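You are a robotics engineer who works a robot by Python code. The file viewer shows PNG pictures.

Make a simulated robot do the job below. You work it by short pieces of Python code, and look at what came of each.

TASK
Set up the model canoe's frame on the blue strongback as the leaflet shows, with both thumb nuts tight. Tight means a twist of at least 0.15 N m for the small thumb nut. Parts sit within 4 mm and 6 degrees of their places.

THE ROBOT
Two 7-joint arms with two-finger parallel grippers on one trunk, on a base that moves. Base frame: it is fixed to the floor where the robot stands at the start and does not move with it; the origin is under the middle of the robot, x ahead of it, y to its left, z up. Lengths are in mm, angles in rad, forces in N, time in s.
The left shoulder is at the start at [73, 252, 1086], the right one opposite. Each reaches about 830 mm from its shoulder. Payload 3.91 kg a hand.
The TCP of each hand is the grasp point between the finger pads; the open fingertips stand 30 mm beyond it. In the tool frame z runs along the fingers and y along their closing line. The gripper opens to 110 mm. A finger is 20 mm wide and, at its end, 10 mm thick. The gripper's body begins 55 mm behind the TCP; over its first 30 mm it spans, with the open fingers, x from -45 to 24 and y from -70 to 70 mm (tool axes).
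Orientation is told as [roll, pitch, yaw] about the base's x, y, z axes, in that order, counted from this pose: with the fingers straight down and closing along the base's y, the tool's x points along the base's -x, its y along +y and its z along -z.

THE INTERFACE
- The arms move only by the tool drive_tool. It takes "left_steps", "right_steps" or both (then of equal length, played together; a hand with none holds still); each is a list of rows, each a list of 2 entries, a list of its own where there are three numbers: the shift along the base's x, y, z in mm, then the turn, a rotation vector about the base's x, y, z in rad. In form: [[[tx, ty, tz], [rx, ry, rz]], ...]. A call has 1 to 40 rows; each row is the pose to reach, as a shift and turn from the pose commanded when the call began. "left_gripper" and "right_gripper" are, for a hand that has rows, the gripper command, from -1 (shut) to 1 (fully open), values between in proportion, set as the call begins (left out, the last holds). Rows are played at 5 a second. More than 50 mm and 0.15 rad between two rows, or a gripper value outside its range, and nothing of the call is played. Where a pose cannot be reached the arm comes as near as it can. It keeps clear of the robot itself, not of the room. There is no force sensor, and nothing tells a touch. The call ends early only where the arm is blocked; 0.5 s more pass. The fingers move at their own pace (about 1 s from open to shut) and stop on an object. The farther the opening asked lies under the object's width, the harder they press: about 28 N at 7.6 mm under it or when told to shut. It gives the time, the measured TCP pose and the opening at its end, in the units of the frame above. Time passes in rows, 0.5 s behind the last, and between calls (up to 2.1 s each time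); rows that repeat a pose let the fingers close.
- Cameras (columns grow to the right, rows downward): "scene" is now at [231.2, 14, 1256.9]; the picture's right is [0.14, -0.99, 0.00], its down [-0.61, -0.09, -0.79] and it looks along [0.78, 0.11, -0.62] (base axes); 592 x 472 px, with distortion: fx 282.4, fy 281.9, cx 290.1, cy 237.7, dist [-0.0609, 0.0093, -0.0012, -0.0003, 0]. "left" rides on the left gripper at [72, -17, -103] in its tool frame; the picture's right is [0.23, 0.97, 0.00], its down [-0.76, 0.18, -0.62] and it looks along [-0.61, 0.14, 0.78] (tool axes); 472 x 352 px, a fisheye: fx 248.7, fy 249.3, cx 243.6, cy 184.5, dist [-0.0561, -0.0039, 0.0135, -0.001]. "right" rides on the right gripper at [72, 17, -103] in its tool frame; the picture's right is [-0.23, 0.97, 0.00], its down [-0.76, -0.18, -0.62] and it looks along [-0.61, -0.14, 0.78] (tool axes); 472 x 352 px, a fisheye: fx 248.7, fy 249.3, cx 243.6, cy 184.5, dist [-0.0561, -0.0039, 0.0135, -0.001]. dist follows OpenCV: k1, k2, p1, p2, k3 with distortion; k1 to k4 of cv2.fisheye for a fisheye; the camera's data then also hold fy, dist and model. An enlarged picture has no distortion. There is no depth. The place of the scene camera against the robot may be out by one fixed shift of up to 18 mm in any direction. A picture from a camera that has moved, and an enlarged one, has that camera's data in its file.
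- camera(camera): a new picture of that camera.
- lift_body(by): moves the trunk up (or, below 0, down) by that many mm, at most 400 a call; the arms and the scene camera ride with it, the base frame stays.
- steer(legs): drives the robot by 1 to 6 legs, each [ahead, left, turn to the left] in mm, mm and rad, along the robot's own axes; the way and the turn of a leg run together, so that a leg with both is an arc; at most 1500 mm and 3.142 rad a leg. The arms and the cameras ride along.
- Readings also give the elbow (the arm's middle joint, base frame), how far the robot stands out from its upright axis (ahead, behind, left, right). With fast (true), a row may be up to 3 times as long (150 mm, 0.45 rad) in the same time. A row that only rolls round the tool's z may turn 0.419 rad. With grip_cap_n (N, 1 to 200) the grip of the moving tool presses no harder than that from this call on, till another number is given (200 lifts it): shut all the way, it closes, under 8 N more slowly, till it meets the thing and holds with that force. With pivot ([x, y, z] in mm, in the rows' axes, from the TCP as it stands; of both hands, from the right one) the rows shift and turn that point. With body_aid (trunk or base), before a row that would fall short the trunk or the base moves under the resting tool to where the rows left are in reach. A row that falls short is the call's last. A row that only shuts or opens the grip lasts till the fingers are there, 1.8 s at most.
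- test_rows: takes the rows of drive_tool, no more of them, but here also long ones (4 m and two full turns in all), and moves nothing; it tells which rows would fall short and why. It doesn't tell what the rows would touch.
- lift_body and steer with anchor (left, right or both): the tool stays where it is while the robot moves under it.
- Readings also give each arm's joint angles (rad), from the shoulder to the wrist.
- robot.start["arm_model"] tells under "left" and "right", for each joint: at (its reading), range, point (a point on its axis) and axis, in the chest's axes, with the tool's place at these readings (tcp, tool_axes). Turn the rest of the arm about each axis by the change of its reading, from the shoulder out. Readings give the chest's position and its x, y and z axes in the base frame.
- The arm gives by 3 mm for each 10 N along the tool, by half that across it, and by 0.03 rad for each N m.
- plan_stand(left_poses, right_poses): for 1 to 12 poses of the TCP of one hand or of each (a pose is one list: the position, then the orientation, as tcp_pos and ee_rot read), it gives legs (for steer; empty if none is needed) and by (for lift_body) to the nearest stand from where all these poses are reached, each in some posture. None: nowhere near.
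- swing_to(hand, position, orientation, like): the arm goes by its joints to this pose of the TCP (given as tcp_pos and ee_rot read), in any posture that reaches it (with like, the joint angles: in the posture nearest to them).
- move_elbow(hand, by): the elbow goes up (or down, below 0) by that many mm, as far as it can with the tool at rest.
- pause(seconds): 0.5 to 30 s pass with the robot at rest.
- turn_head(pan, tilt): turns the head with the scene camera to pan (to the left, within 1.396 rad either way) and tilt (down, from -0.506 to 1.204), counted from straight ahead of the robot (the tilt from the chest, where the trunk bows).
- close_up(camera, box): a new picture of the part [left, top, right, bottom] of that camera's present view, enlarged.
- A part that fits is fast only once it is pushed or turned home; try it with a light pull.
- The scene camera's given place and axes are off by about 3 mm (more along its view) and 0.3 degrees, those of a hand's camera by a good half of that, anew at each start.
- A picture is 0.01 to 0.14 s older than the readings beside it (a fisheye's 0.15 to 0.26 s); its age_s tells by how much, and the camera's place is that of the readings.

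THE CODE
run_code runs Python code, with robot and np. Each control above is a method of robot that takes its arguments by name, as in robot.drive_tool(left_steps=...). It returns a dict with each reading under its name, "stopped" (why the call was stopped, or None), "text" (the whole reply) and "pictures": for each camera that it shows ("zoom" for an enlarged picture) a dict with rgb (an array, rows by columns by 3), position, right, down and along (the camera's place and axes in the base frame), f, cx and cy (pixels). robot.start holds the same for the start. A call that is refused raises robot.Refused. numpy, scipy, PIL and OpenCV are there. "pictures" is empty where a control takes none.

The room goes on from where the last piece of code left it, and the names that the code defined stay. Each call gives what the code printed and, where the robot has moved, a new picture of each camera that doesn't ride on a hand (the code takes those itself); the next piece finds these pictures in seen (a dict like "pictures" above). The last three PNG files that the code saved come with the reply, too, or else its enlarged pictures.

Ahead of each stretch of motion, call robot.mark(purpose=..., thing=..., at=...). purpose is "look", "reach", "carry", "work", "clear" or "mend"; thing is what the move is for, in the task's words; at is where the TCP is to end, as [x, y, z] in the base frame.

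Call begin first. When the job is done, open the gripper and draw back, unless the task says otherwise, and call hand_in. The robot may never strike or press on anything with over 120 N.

Request:
begin()

```text
The code runs in /workdir/runs/start0.
t: 0.0
left_tcp_pos: [554.3, 259.7, 1172.9]
left_ee_rot: [-0.002, 0.001, 0.002]
left_opening: 109.9
left_joint angles: [2.599, 0.613, -1.515, 1.25, -1.274, 2.011, -2.426]
left_elbow: [329.2, 420.9, 1223.1]
right_tcp_pos: [369.0, -480.8, 1114.8]
right_ee_rot: [0.001, -0.001, -0.001]
right_opening: 109.8
right_joint angles: [0.726, 2.086, 0.082, 1.848, 2.142, -1.686, 0.283]
right_elbow: [70.9, -539.0, 1254.7]
trunk travel left (down, up): [-350.0, 164.0]
robot x, y, heading: [-1.1, 0.7, -0.002]
stands out: [606.0, 306.0, 488.0, 615.0]
chest position: [56.5, 0.1, 1096.3]
chest axes: [[0.8595, 0.0, -0.5112], [0.0, 1.0, 0.0], [0.5112, 0.0, 0.8595]]
head pan, tilt: [0.14, 0.668]
at 0 s; pictures: scene
```

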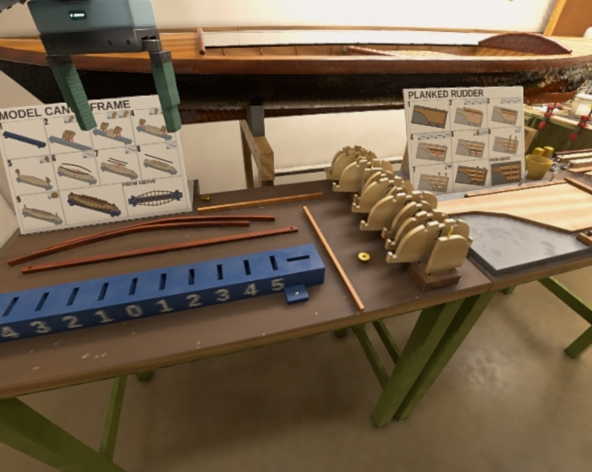

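```python
from PIL import Image
import cv2, json
print(robot.start.keys())
p=robot.start['pictures']['scene']
print({k:v for k,v in p.items() if k!='rgb'})
print(robot.start['arm_model'])
r=robot.close_up(camera='scene',box=[0,90,200,240])
print(r['text'])
print({k:(v if k!='rgb' else v.shape) for k,v in r['pictures']['zoom'].items()})
```

```text
dict_keys(['stopped', 'text', 't', 'left_tcp_pos', 'left_ee_rot', 'left_opening', 'left_joint angles', 'left_elbow', 'right_tcp_pos', 'right_ee_rot', 'right_opening', 'right_joint angles', 'right_elbow', 'trunk travel left (down, up)', 'robot x, y, heading', 'stands out', 'chest position', 'chest axes', 'head pan, tilt', 'pictures', 'arm_model'])
{'position': array([ 231.2,   14. , 1256.9]), 'right': array([ 0.1395, -0.9902,  0.    ]), 'down': array([-0.6135, -0.0864, -0.785 ]), 'along': array([ 0.7773,  0.1095, -0.6195]), 'f': 282.4, 'cx': 290.1, 'cy': 237.7, 'fy': 281.9, 'dist': array([-0.0609,  0.0093, -0.0012, -0.0003,  0.    ]), 'model': 'radial', 'age_s': 0.035}
{'left': {'at': [2.59827, 0.61226, -1.51495, 1.24983, -1.27339, 2.00992, -2.42583], 'range': [[-1.15192, 2.96706], [-0.40143, 2.56563], [-2.56563, 2.56563], [0.03491, 2.51327], [-2.86234, 2.86234], [-2.00713, 2.00713], [-3.00197, 3.00197]], 'point': [[20.0, 182.0, 0.0], [20.0, 252.0, 0.0], [62.2, 309.4, 69.9], [168.2, 418.8, 248.7], [214.3, 384.5, 334.0], [291.5, 260.4, 483.3], [319.6, 260.4, 436.0]], 'axis': [[0.0, -1.0, 0.0], [-0.856, 0.0, 0.5169], [-0.423, -0.5747, -0.7005], [0.8713, -0.0457, -0.4887], [-0.3696, 0.594, -0.7145], [0.5641, 0.7545, 0.3355], [-0.5112, 0.0, 0.8595]], 'slides': [False, False, False, False, False, False, False], 'tcp': [388.6, 260.4, 320.0], 'tool_axes': [[-0.8595, 0.0001, -0.5112], [0.0001, 1.0, 0.0], [0.5112, 0.0, -0.8595]]}, 'right':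 {'at': [0.72571, 2.08619, 0.08186, 1.84848, 2.14082, -1.68581, 0.28292], 'range': [[-1.15192, 2.96706], [-0.40143, 2.56563], [-2.56563, 2.56563], [0.03491, 2.51327], [-2.86234, 2.86234], [-2.00713, 2.00713], [-3.00197, 3.00197]], 'point': [[20.0, -182.0, 0.0], [20.0, -252.0, 0.0], [-12.7, -338.9, 36.8], [-67.9, -540.4, 144.1], [3.2, -537.9, 218.3], [162.2, -480.0, 340.7], [190.4, -480.0, 293.5]], 'axis': [[0.0, -1.0, 0.0], [-0.7481, 0.0, -0.6636], [-0.3271, -0.8701, 0.3687], [-0.6367, 0.4912, 0.5944], [0.7612, 0.2773, 0.5862], [0.2399, -0.9603, 0.1427], [0.5112, 0.0, -0.8594]], 'slides': [False, False, False, False, False, False, False], 'tcp': [259.4, -480.0, 177.4], 'tool_axes': [[-0.8594, 0.0, -0.5112], [0.0001, 1.0, 0.0], [0.5112, 0.0, -0.8594]]}}
2.68 times; it has an f, cx and cy of its own
{'position': array([ 231.2,   14. , 1256.9]), 'right': array([ 0.1395, -0.9902,  0.    ]), 'down': array([-0.6135, -0.0864, -0.785 ]), 'along': array([ 0.7773,  0.1095, -0.6195]), 'f': 756.4, 'cx': 834.6, 'cy': 446.3, 'age_s': 0.035, 'rgb': (476, 592, 3)}
at 0 s; pictures: 002_zoom.png
```

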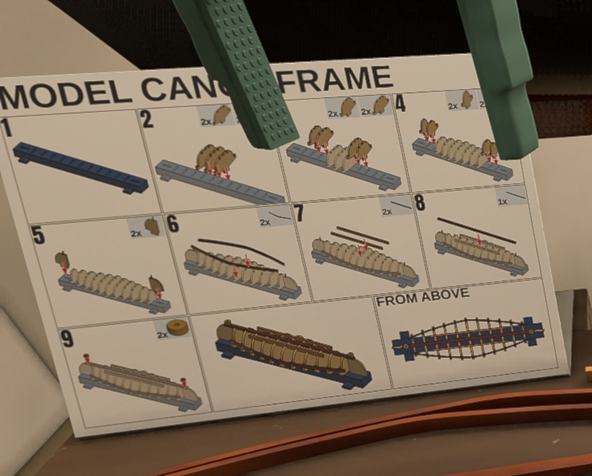

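```python
def zoom(box,cam='scene',name=None,scale=1):
    r=robot.close_up(camera=cam,box=[int(b) for b in box])
    z=r['pictures']['zoom']
    if name:
        im=Image.fromarray(z['rgb'])
        if scale!=1: im=im.resize((int(im.width*scale),int(im.height*scale)),Image.LANCZOS)
        im.save(name)
    return z
z1=zoom([0,110,100,190],name='a.png',scale=2)
z2=zoom([90,105,190,185],name='b.png',scale=2)
z3=zoom([60,160,195,235],name='c.png',scale=2)
```

```text
at 0 s; pictures: a.png, b.png, c.png
```

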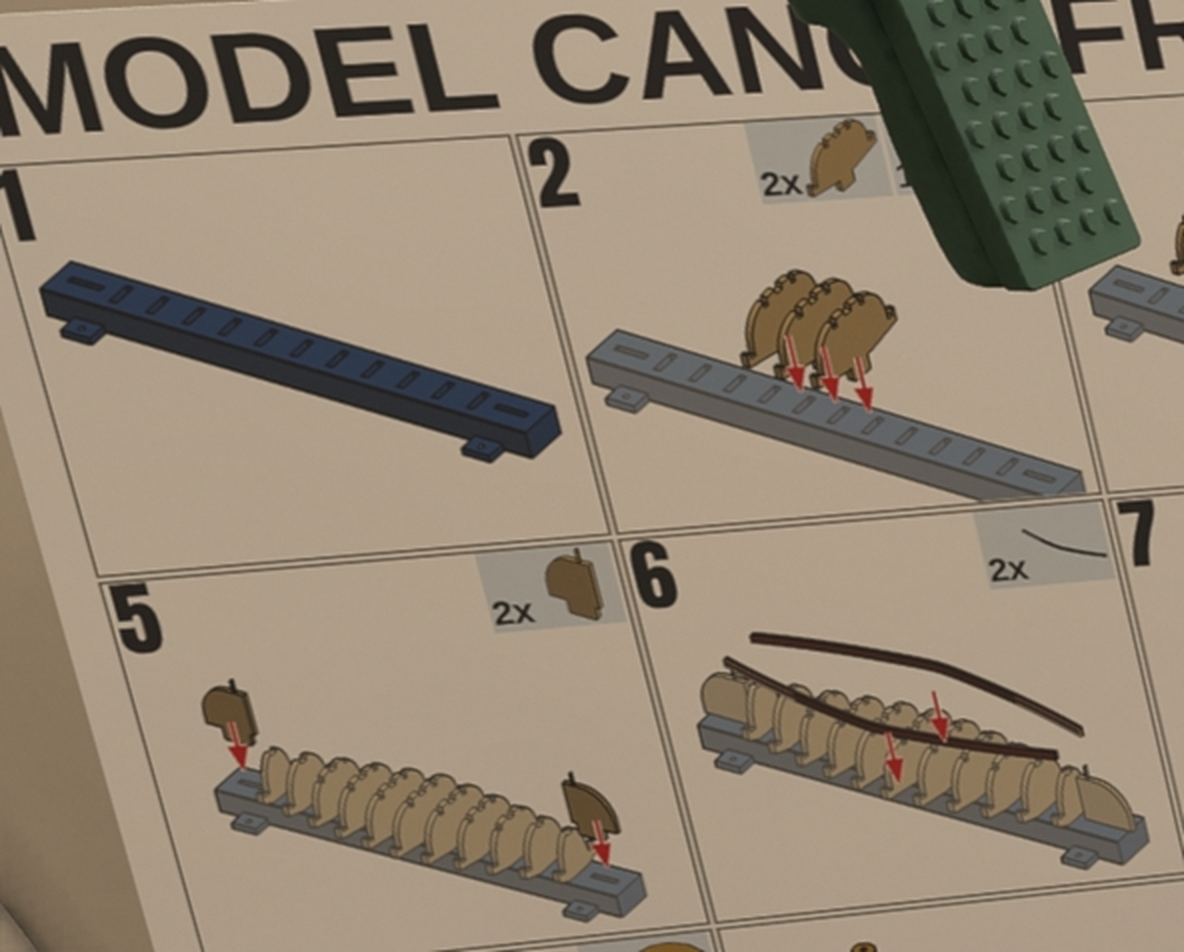

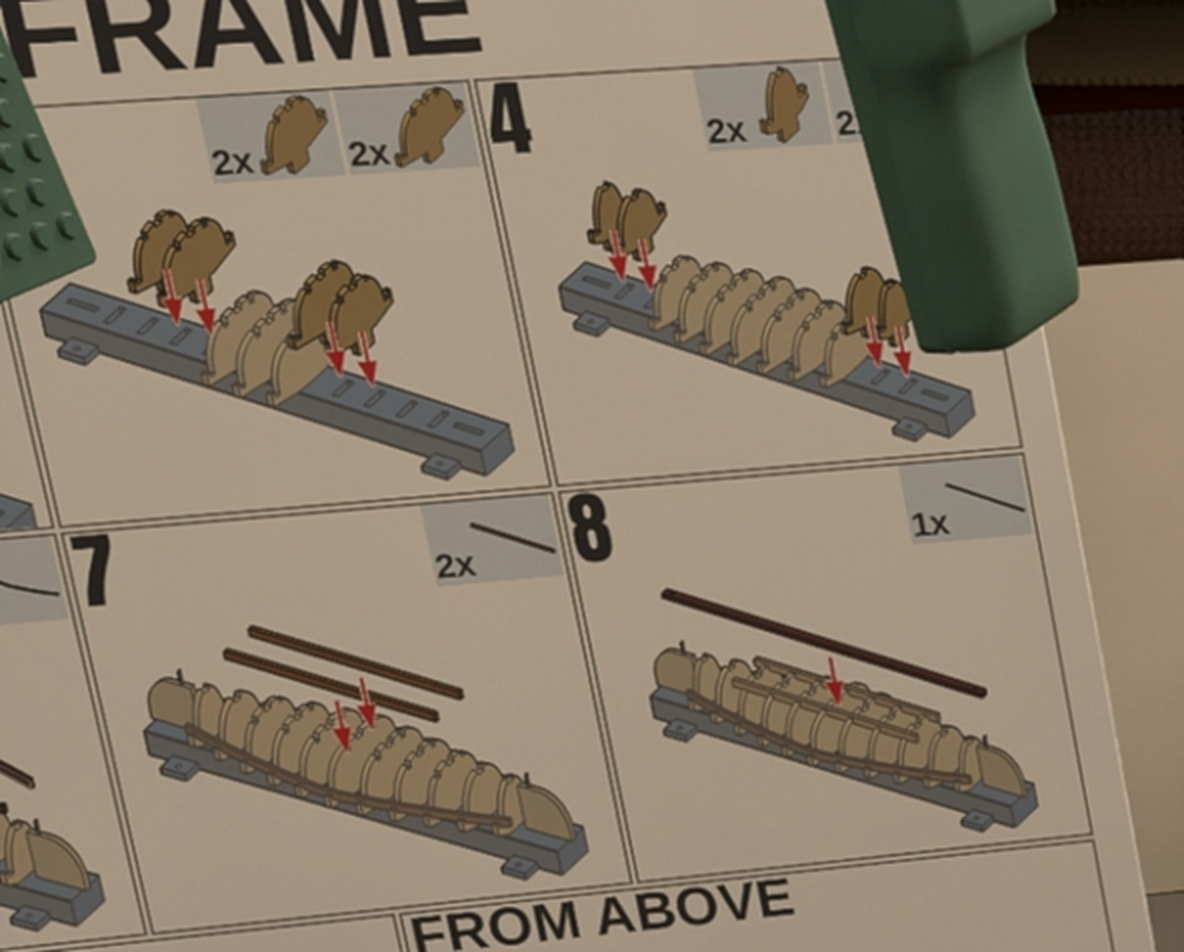

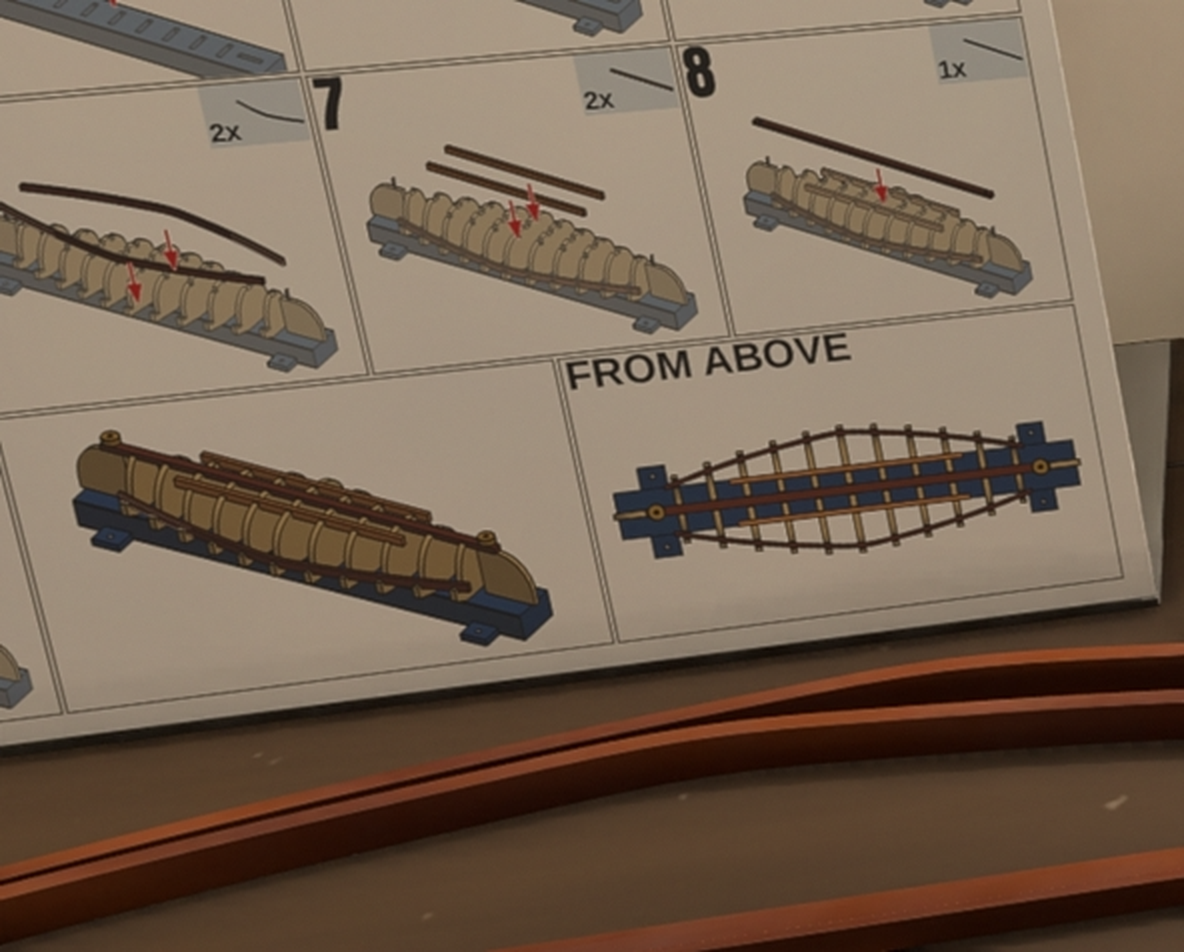

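```python
z1=zoom([320,135,480,295],name='a.png',scale=2)
z2=zoom([170,180,380,320],name='b.png',scale=2)
z3=zoom([0,200,200,350],name='c.png',scale=2)
```

```text
at 0 s; pictures: a.png, b.png, c.png
```

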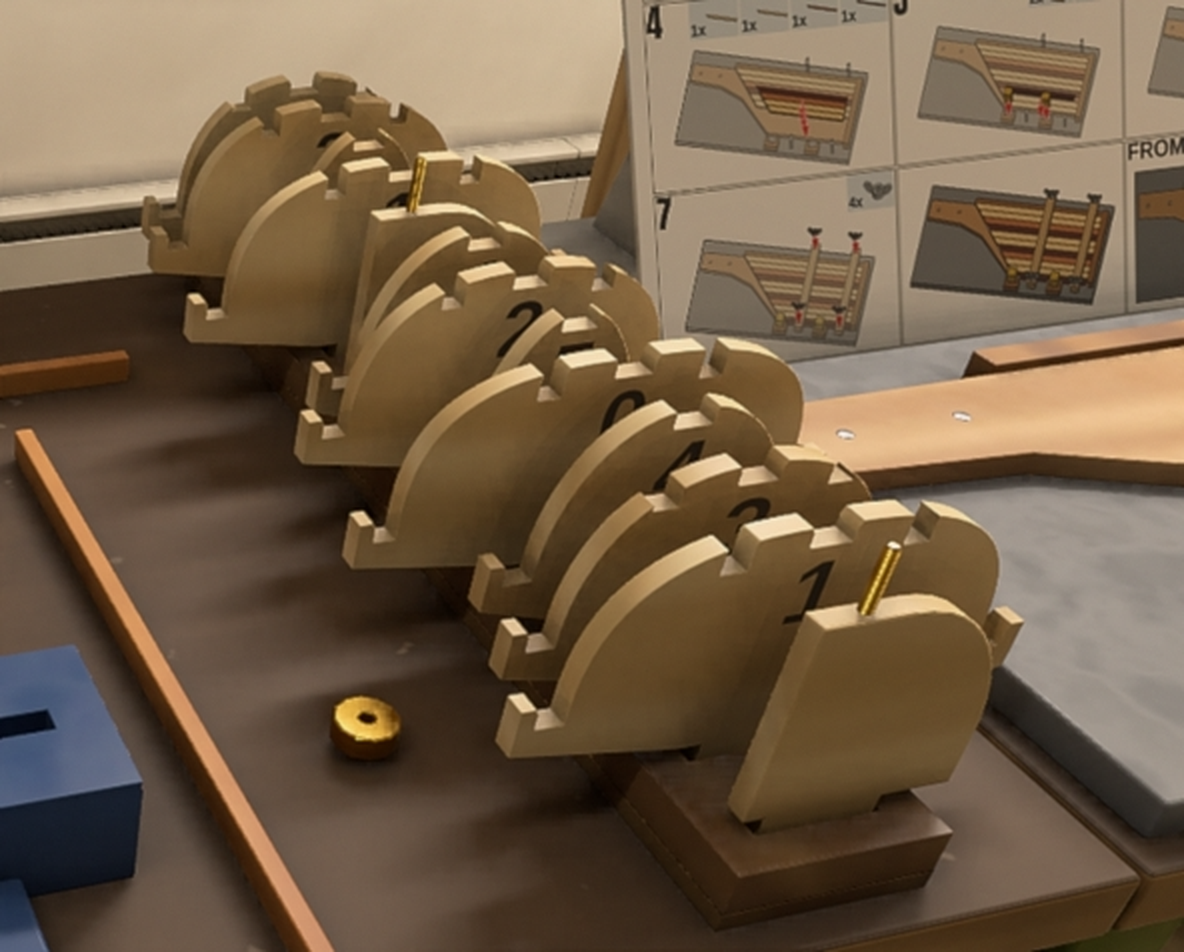

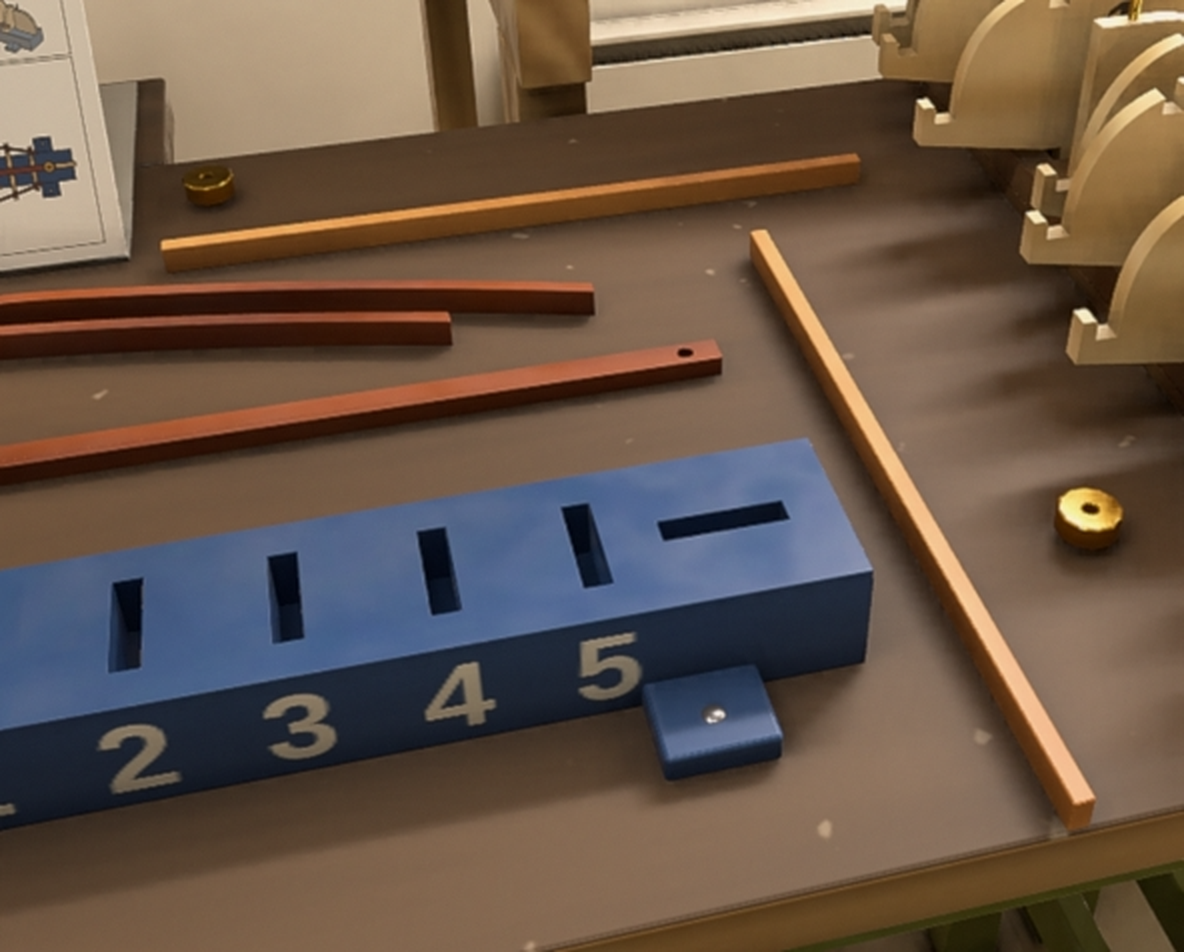

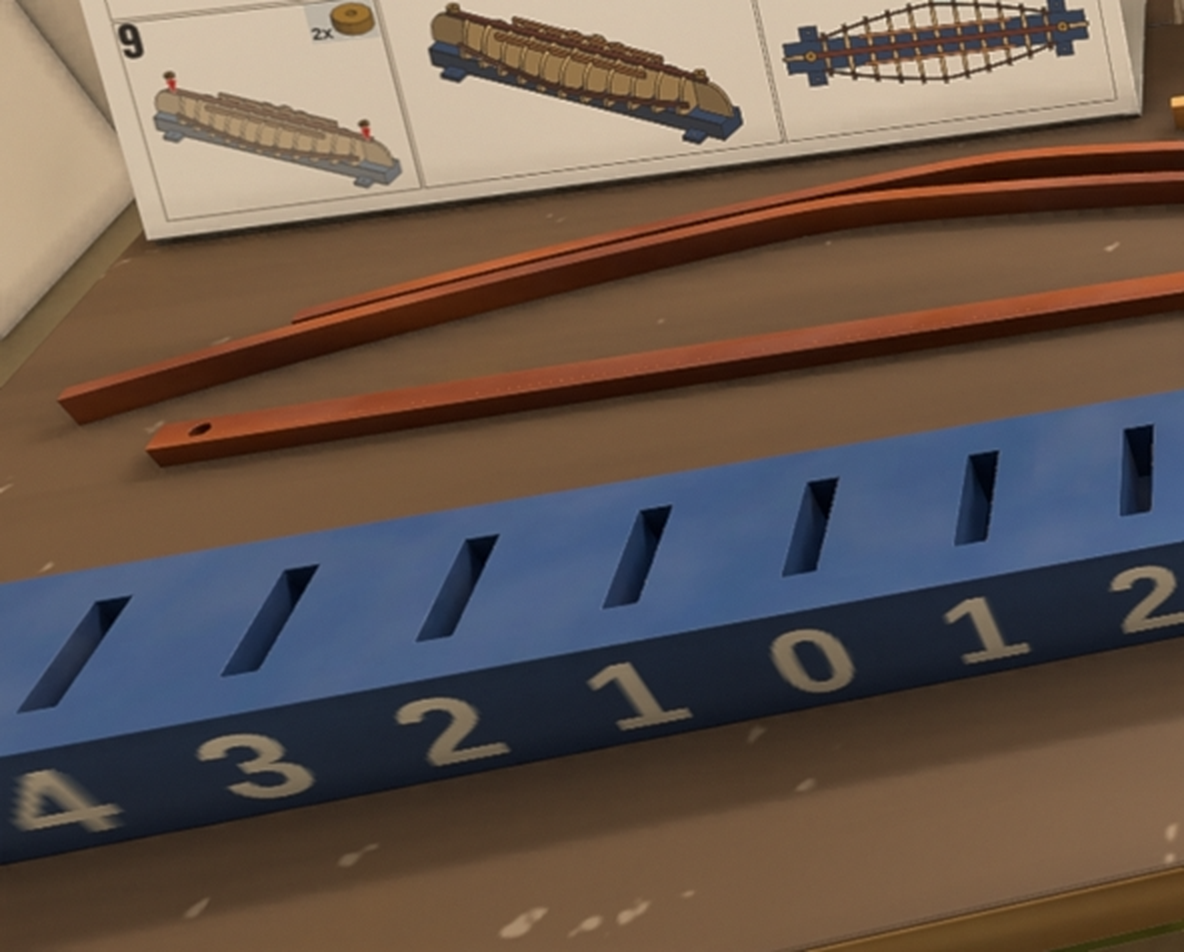

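```python
def cam(c,name=None,scale=2):
    r=robot.camera(camera=c)
    p=r['pictures'][c]
    if name:
        im=Image.fromarray(p['rgb']); im=im.resize((im.width*scale,im.height*scale),Image.LANCZOS); im.save(name)
    return p
L0=cam('left','a.png'); R0=cam('right','b.png'); S0=cam('scene','c.png')
for p in (L0,R0,S0): print({k:v for k,v in p.items() if k!='rgb'})
```

```text
{'position': array([ 481.5,  242.5, 1276. ]), 'right': array([-2.279e-01,  9.737e-01, -8.000e-04]), 'down': array([0.7611, 0.1786, 0.6235]), 'along': array([ 0.6072,  0.1414, -0.7818]), 'f': 248.7, 'cx': 243.6, 'cy': 184.5, 'fy': 249.3, 'dist': array([-0.0561, -0.0039,  0.0135, -0.001 ]), 'model': 'fisheye', 'age_s': 0.177}
{'position': array([ 297.7, -463.7, 1219.5]), 'right': array([ 0.2278,  0.9737, -0.    ]), 'down': array([ 0.7613, -0.178 ,  0.6235]), 'along': array([ 0.6071, -0.142 , -0.7818]), 'f': 248.7, 'cx': 243.6, 'cy': 184.5, 'fy': 249.3, 'dist': array([-0.0561, -0.0039,  0.0135, -0.001 ]), 'model': 'fisheye', 'age_s': 0.186}
{'position': array([ 231.2,   14. , 1256.9]), 'right': array([ 0.1395, -0.9902,  0.    ]), 'down': array([-0.6135, -0.0864, -0.785 ]), 'along': array([ 0.7773,  0.1095, -0.6195]), 'f': 282.4, 'cx': 290.1, 'cy': 237.7, 'fy': 281.9, 'dist': array([-0.0609,  0.0093, -0.0012, -0.0003,  0.    ]), 'model': 'radial', 'age_s': 0.035}
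at 0 s; pictures: a.png, b.png, c.png
```

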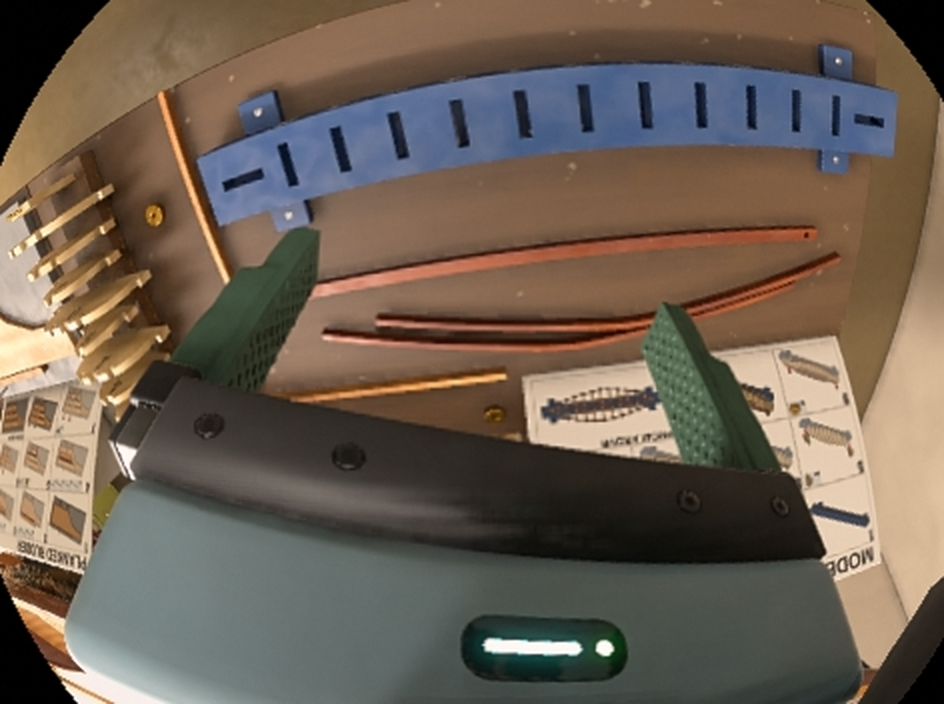

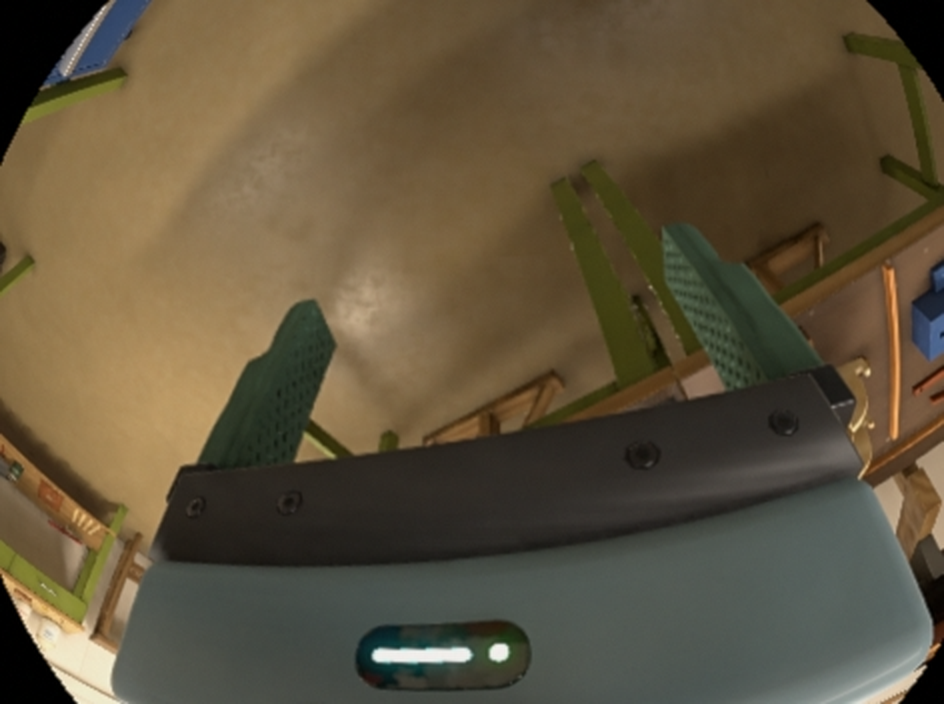

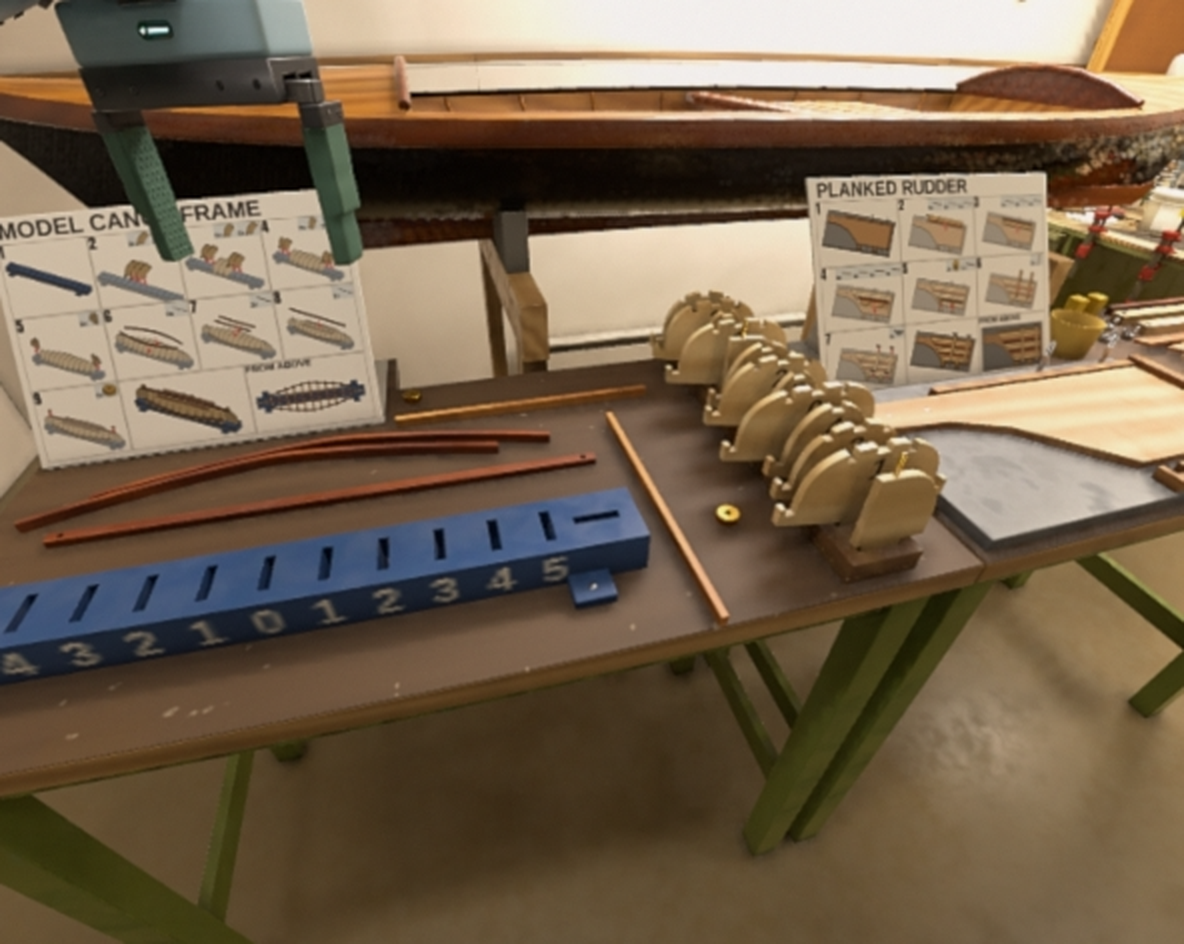

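```python
import time
from scipy.spatial.transform import Rotation as Rot
from scipy.optimize import least_squares
def Rcam(p): return np.array([p['right'],p['down'],p['along']])   # world->cam rows
def ortho(M):
    u,s,vt=np.linalg.svd(M); return u@vt
def proj(p,X):
    X=np.atleast_2d(np.array(X,float)); c=(X-p['position'])@Rcam(p).T
    m=p.get('model')
    fx=p['f']; fy=p.get('fy',p['f'])
    if m=='fisheye':
        r=np.hypot(c[:,0],c[:,1]); th=np.arctan2(r,c[:,2]); k=p['dist']
        td=th*(1+k[0]*th**2+k[1]*th**4+k[2]*th**6+k[3]*th**8)
        s=td/np.maximum(r,1e-9); x=c[:,0]*s; y=c[:,1]*s
    else:
        x=c[:,0]/c[:,2]; y=c[:,1]/c[:,2]
        if m=='radial':
            k1,k2,p1,p2,k3=p['dist']; r2=x*x+y*y; g=1+k1*r2+k2*r2**2+k3*r2**3
            x,y=x*g+2*p1*x*y+p2*(r2+2*x*x), y*g+p1*(r2+2*y*y)+2*p2*x*y
    return np.stack([fx*x+p['cx'],fy*y+p['cy']],1)
def ray(p,uv):
    uv=np.atleast_2d(np.array(uv,float)); m=p.get('model'); fx=p['f']; fy=p.get('fy',p['f'])
    x=(uv[:,0]-p['cx'])/fx; y=(uv[:,1]-p['cy'])/fy
    if m=='fisheye':
        td=np.hypot(x,y); th=td.copy(); k=p['dist']
        for i in range(20):
            f=th*(1+k[0]*th**2+k[1]*th**4+k[2]*th**6+k[3]*th**8)-td
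            df=1+3*k[0]*th**2+5*k[1]*th**4+7*k[2]*th**6+9*k[3]*th**8
            th-=f/df
        s=np.sin(th)/np.maximum(td,1e-9); d=np.stack([x*s,y*s,np.cos(th)],1)
    else:
        if m=='radial':
            k1,k2,p1,p2,k3=p['dist']; x0,y0=x.copy(),y.copy()
            for i in range(30):
                r2=x*x+y*y; g=1+k1*r2+k2*r2**2+k3*r2**3
                x=(x0-2*p1*x*y-p2*(r2+2*x*x))/g; y=(y0-p1*(r2+2*y*y)-2*p2*x*y)/g
        d=np.stack([x,y,np.ones_like(x)],1)
    d=d@Rcam(p); return d/np.linalg.norm(d,axis=1,keepdims=True)
def hit(p,uv,z):
    d=ray(p,uv); t=(z-p['position'][2])/d[:,2]; return p['position']+d*t[:,None]
def tri(obs):
    A=np.zeros((3,3)); b=np.zeros(3); rs=[]
    for p,uv in obs:
        d=ray(p,uv)[0]; M=np.eye(3)-np.outer(d,d); A+=M; b+=M@p['position']; rs.append((M,p['position']))
    X=np.linalg.solve(A,b); return X,[float(np.linalg.norm(M@(X-o))) for M,o in rs]
np.set_printoptions(precision=2,suppress=True,linewidth=150)
t=time.time()
za=zoom([90,35,210,125],cam='left',name='a.png',scale=2)
print(time.time()-t,{k:(v if k!='rgb' else v.shape) for k,v in za.items()})
zb=zoom([350,15,460,100],cam='left',name='b.png',scale=2)
print({k:(v if k!='rgb' else v.shape) for k,v in zb.items()})
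zc=zoom([0,70,110,200],cam='left',name='c.png',scale=2)
print({k:(v if k!='rgb' else v.shape) for k,v in zc.items()})
```

```text
0.8939723968505859 {'position': array([ 481.5,  242.5, 1276. ]), 'right': array([-0.23,  0.97, -0.  ]), 'down': array([0.76, 0.18, 0.62]), 'along': array([ 0.61,  0.14, -0.78]), 'f': 620.3, 'cx': 558.0, 'cy': 583.1, 'age_s': 0.177, 'rgb': (472, 472, 3)}
{'position': array([ 481.5,  242.5, 1276. ]), 'right': array([-0.23,  0.97, -0.  ]), 'down': array([0.76, 0.18, 0.62]), 'along': array([ 0.61,  0.14, -0.78]), 'f': 268.3, 'cx': -103.5, 'cy': 575.1, 'age_s': 0.177, 'rgb': (472, 472, 3)}
{'position': array([ 481.5,  242.5, 1276. ]), 'right': array([-0.23,  0.97, -0.  ]), 'down': array([0.76, 0.18, 0.62]), 'along': array([ 0.61,  0.14, -0.78]), 'f': 209.7, 'cx': 449.5, 'cy': 449.5, 'age_s': 0.177, 'rgb': (472, 472, 3)}
at 0 s; pictures: a.png, b.png, c.png
```

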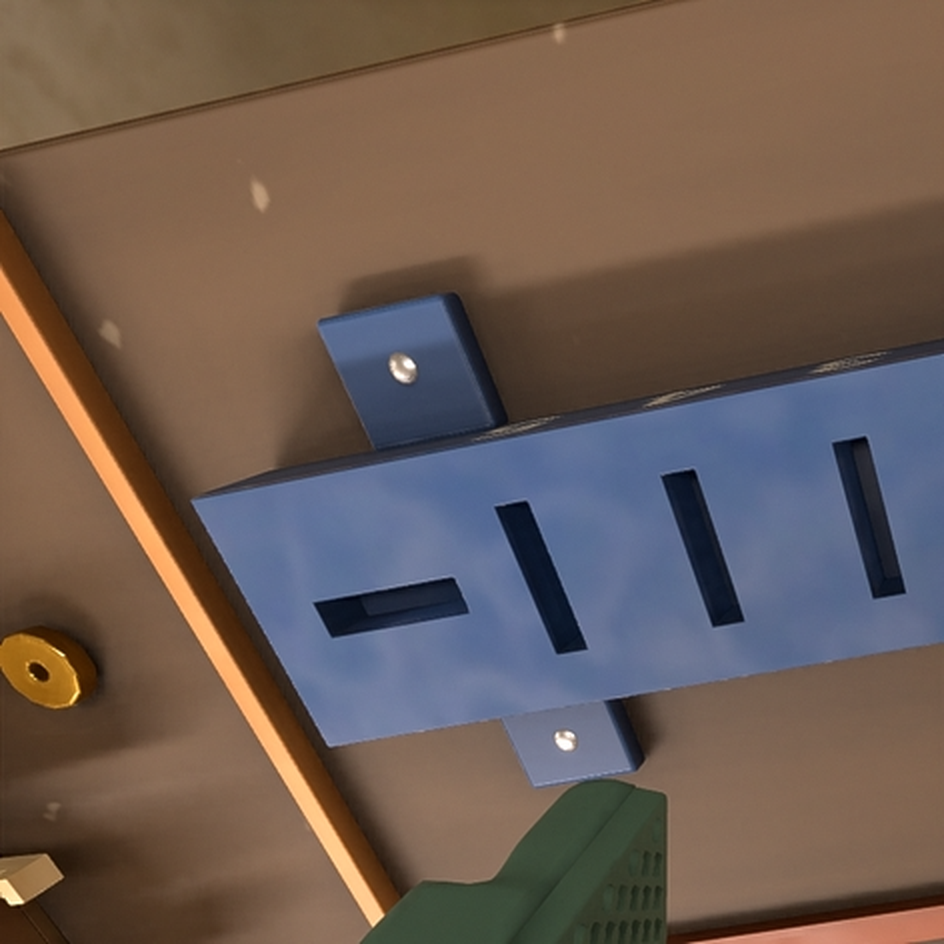

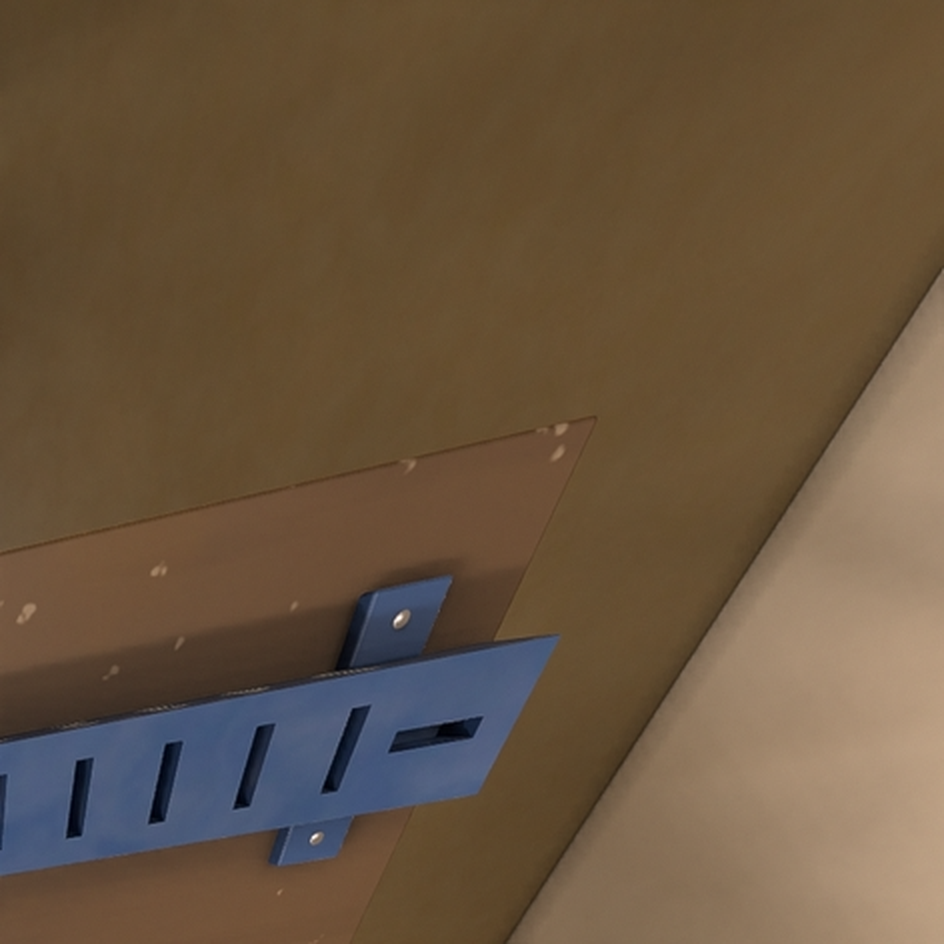

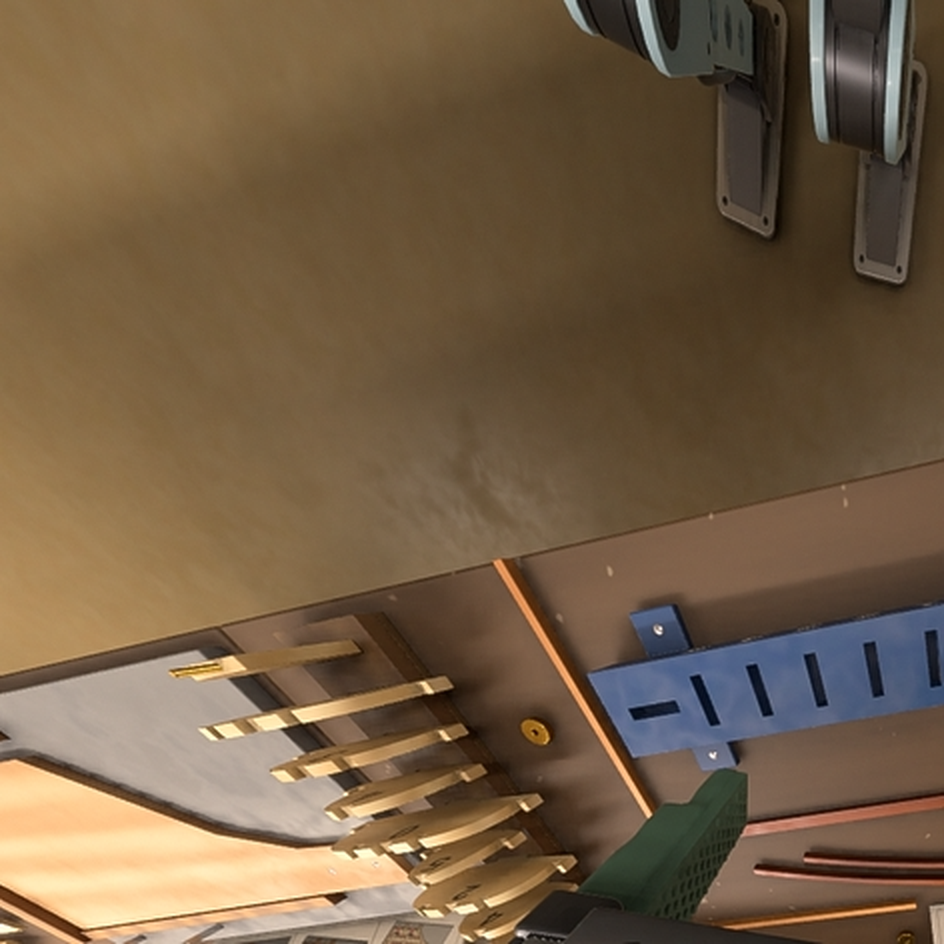

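```python
def U(uv,s=2): return (np.array(uv,float)+0.5)/s-0.5
pairs=[((192,499),(872,571)),((330,747),(808,438)),((314,602),(790,520)),((455,577),(662,541)),((469,612),(657,521)),((333,637),(783,500)),
((496,506),(613,583)),((527,501),(585,587)),((587,650),(561,507)),((556,654),(588,503)),((403,368),(714,715)),((37,671),(1089,509)),((260,195),(825,829)),((110,333),(982,737))]
for a,b in pairs:
    X,e=tri([(za,U(a)),(z2,U(b))]); print(X,np.round(e,1))
```

```text
[610.58   4.32 889.17] [2.6 2.6]
[676.38  30.78 889.4 ] [2.9 2.9]
[631.47  33.39 889.52] [2.5 2.5]
[614.24  75.2  890.65] [2.1 2.1]
[623.23  78.37 891.12] [2.3 2.3]
[640.91  36.94 889.58] [2.9 2.9]
[592.26  88.2  890.63] [2.1 2.1]
[588.86  96.88 890.99] [2. 2.]
[626.03 112.18 891.28] [1.8 1.8]
[629.24 103.21 891.43] [1.8 1.8]
[570.87  51.46 856.1 ] [1.8 1.8]
[687.27 -76.1  857.96] [3. 3.]
[540.11  12.24 843.54] [2. 2.]
[584.3  -37.1  843.16] [2.4 2.4]
at 0 s; pictures: none, as the robot has not moved
```

```python
from PIL import ImageDraw
def zoom_at(c,X,half=40,base=None):
    base=base or cam(c)
    u,v=proj(base,X)[0]; H,W=base['rgb'].shape[:2]
    hx=half; hy=half if c!='scene' else half*0.8
    u=np.clip(u,hx,W-hx); v=np.clip(v,hy,H-hy)
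    return zoom([round(u-hx),round(v-hy),round(u+hx),round(v+hy)],cam=c)
def sample(p,P):
    sh=P.shape[:-1]; uv=proj(p,P.reshape(-1,3)).astype(np.float32).reshape(*sh,2)
    im=cv2.remap(p['rgb'],uv[...,0],uv[...,1],cv2.INTER_CUBIC)
    H,W=p['rgb'].shape[:2]
    ok=(uv[...,0]>=1)&(uv[...,0]<W-2)&(uv[...,1]>=1)&(uv[...,1]<H-2)
    dep=((P-p['position'])@p['along'])
    if p.get('model')!='fisheye': ok&=dep>0
    return im,ok
def plane_view(ps,O,ex,ey,xr,yr,res,name=None,grid=10,lab=None,pts=None,lines=True):
    # picture's right = ex, picture's up = ey
    xs=np.arange(xr[0],xr[1],res); ys=np.arange(yr[1],yr[0],-res)
    P=np.array(O,float)+xs[None,:,None]*np.array(ex,float)+ys[:,None,None]*np.array(ey,float)
    out=np.zeros((len(ys),len(xs),3),np.uint8)
    for p in (ps if isinstance(ps,list) else [ps]):
        im,ok=sample(p,P); out[ok]=im[ok]
    if name is None: return out
    I=Image.fromarray(out); d=ImageDraw.Draw(I,'RGBA'); lab=lab or grid
    for g in np.arange(np.ceil(xr[0]/grid)*grid,xr[1],grid):
        px=(g-xr[0])/res
        d.line([(px,0),(px,I.height if lines else 8)],fill=(0,255,255,70 if lines else 255))
        if abs(g/lab-round(g/lab))<1e-6: d.text((px+2,2),'%g'%g,fill=(255,255,0,255))
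    for g in np.arange(np.ceil(yr[0]/grid)*grid,yr[1],grid):
        py=(yr[1]-g)/res
        d.line([(0,py),(I.width if lines else 8,py)],fill=(0,255,255,70 if lines else 255))
        if abs(g/lab-round(g/lab))<1e-6: d.text((2,py+1),'%g'%g,fill=(255,255,0,255))
    if pts is not None:
        for q in pts:
            px=(q[0]-xr[0])/res; py=(yr[1]-q[1])/res; d.ellipse([px-2,py-2,px+2,py+2],fill=(255,0,0,255))
    I.save(name); return out
a=0.385; eu=np.array([np.cos(a),np.sin(a),0]); ev=np.array([-np.sin(a),np.cos(a),0]); ez=np.array([0,0,1.])
plane_view([S0],[0,0,846],-ev,eu,(-650,650),(300,1100),1,'a.png',grid=50,lab=100)
plane_view([L0],[0,0,846],-ev,eu,(-650,650),(300,1100),1,'b.png',grid=50,lab=100)
```

```text
at 0 s; pictures: a.png, b.png
```

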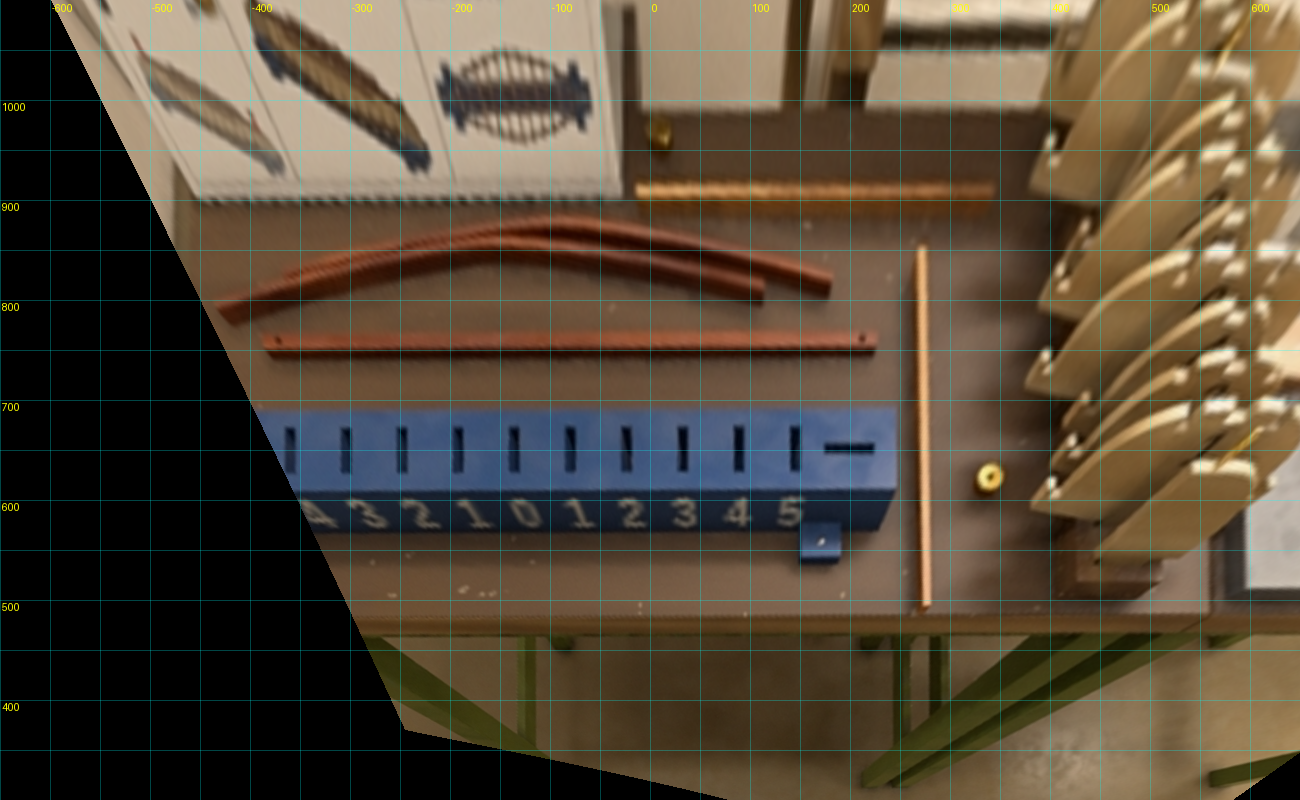

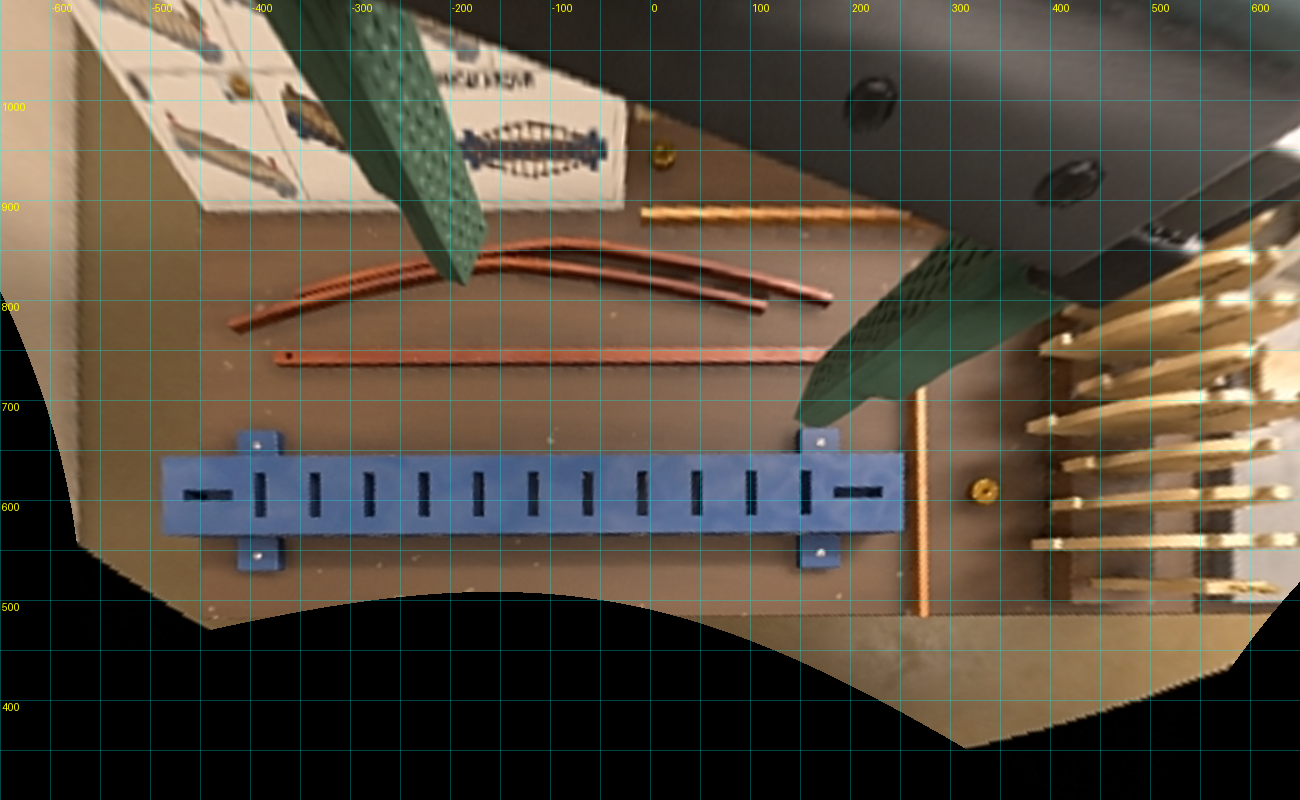

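```python
R_DOWN=np.diag([-1.,1,-1])
def Rtool(rpy): return Rot.from_euler('xyz',rpy).as_matrix()@R_DOWN
def rpy_of(R): return Rot.from_matrix(R@R_DOWN.T).as_euler('xyz')
def overlay(p,segs=None,pts=None,name=None,s=2,col=(0,255,0),I=None):
    if I is None: I=Image.fromarray(p['rgb']).resize((p['rgb'].shape[1]*s,p['rgb'].shape[0]*s),Image.LANCZOS)
    d=ImageDraw.Draw(I)
    if segs is not None:
        for A,B in segs:
            T=np.linspace(0,1,8)[:,None]; P=np.array(A)*(1-T)+np.array(B)*T
            if (((P-p['position'])@p['along'])<1).any(): continue
            uv=(proj(p,P)+0.5)*s-0.5; d.line([tuple(x) for x in uv],fill=col,width=1)
    if pts is not None:
        for q in (proj(p,pts)+0.5)*s-0.5:
            d.line([(q[0]-4,q[1]),(q[0]+4,q[1])],fill=(255,0,0)); d.line([(q[0],q[1]-4),(q[0],q[1]+4)],fill=(255,0,0))
    if name: I.save(name)
    return I
def boxsegs(lo,hi,R=np.eye(3),t=np.zeros(3)):
    import itertools
    C=[np.array(c) for c in itertools.product(*zip(lo,hi))]
    return [(R@C[i]+t,R@C[j]+t) for i in range(8) for j in range(i+1,8) if bin(i^j).count('1')==1]
tL=np.array([554.1,259.7,1172.7]); RL=R_DOWN
fs=boxsegs([-10,55,-30],[10,65,30],RL,tL)+boxsegs([-10,-65,-30],[10,-55,30],RL,tL)
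zs=zoom([30,30,190,150]); overlay(zs,fs,name='a.png')
zl1=zoom([85,105,175,195],cam='left'); overlay(zl1,fs,name='b.png')
zl2=zoom([305,140,400,240],cam='left'); overlay(zl2,fs,name='c.png')
```

```text
at 0 s; pictures: a.png, b.png, c.png
```

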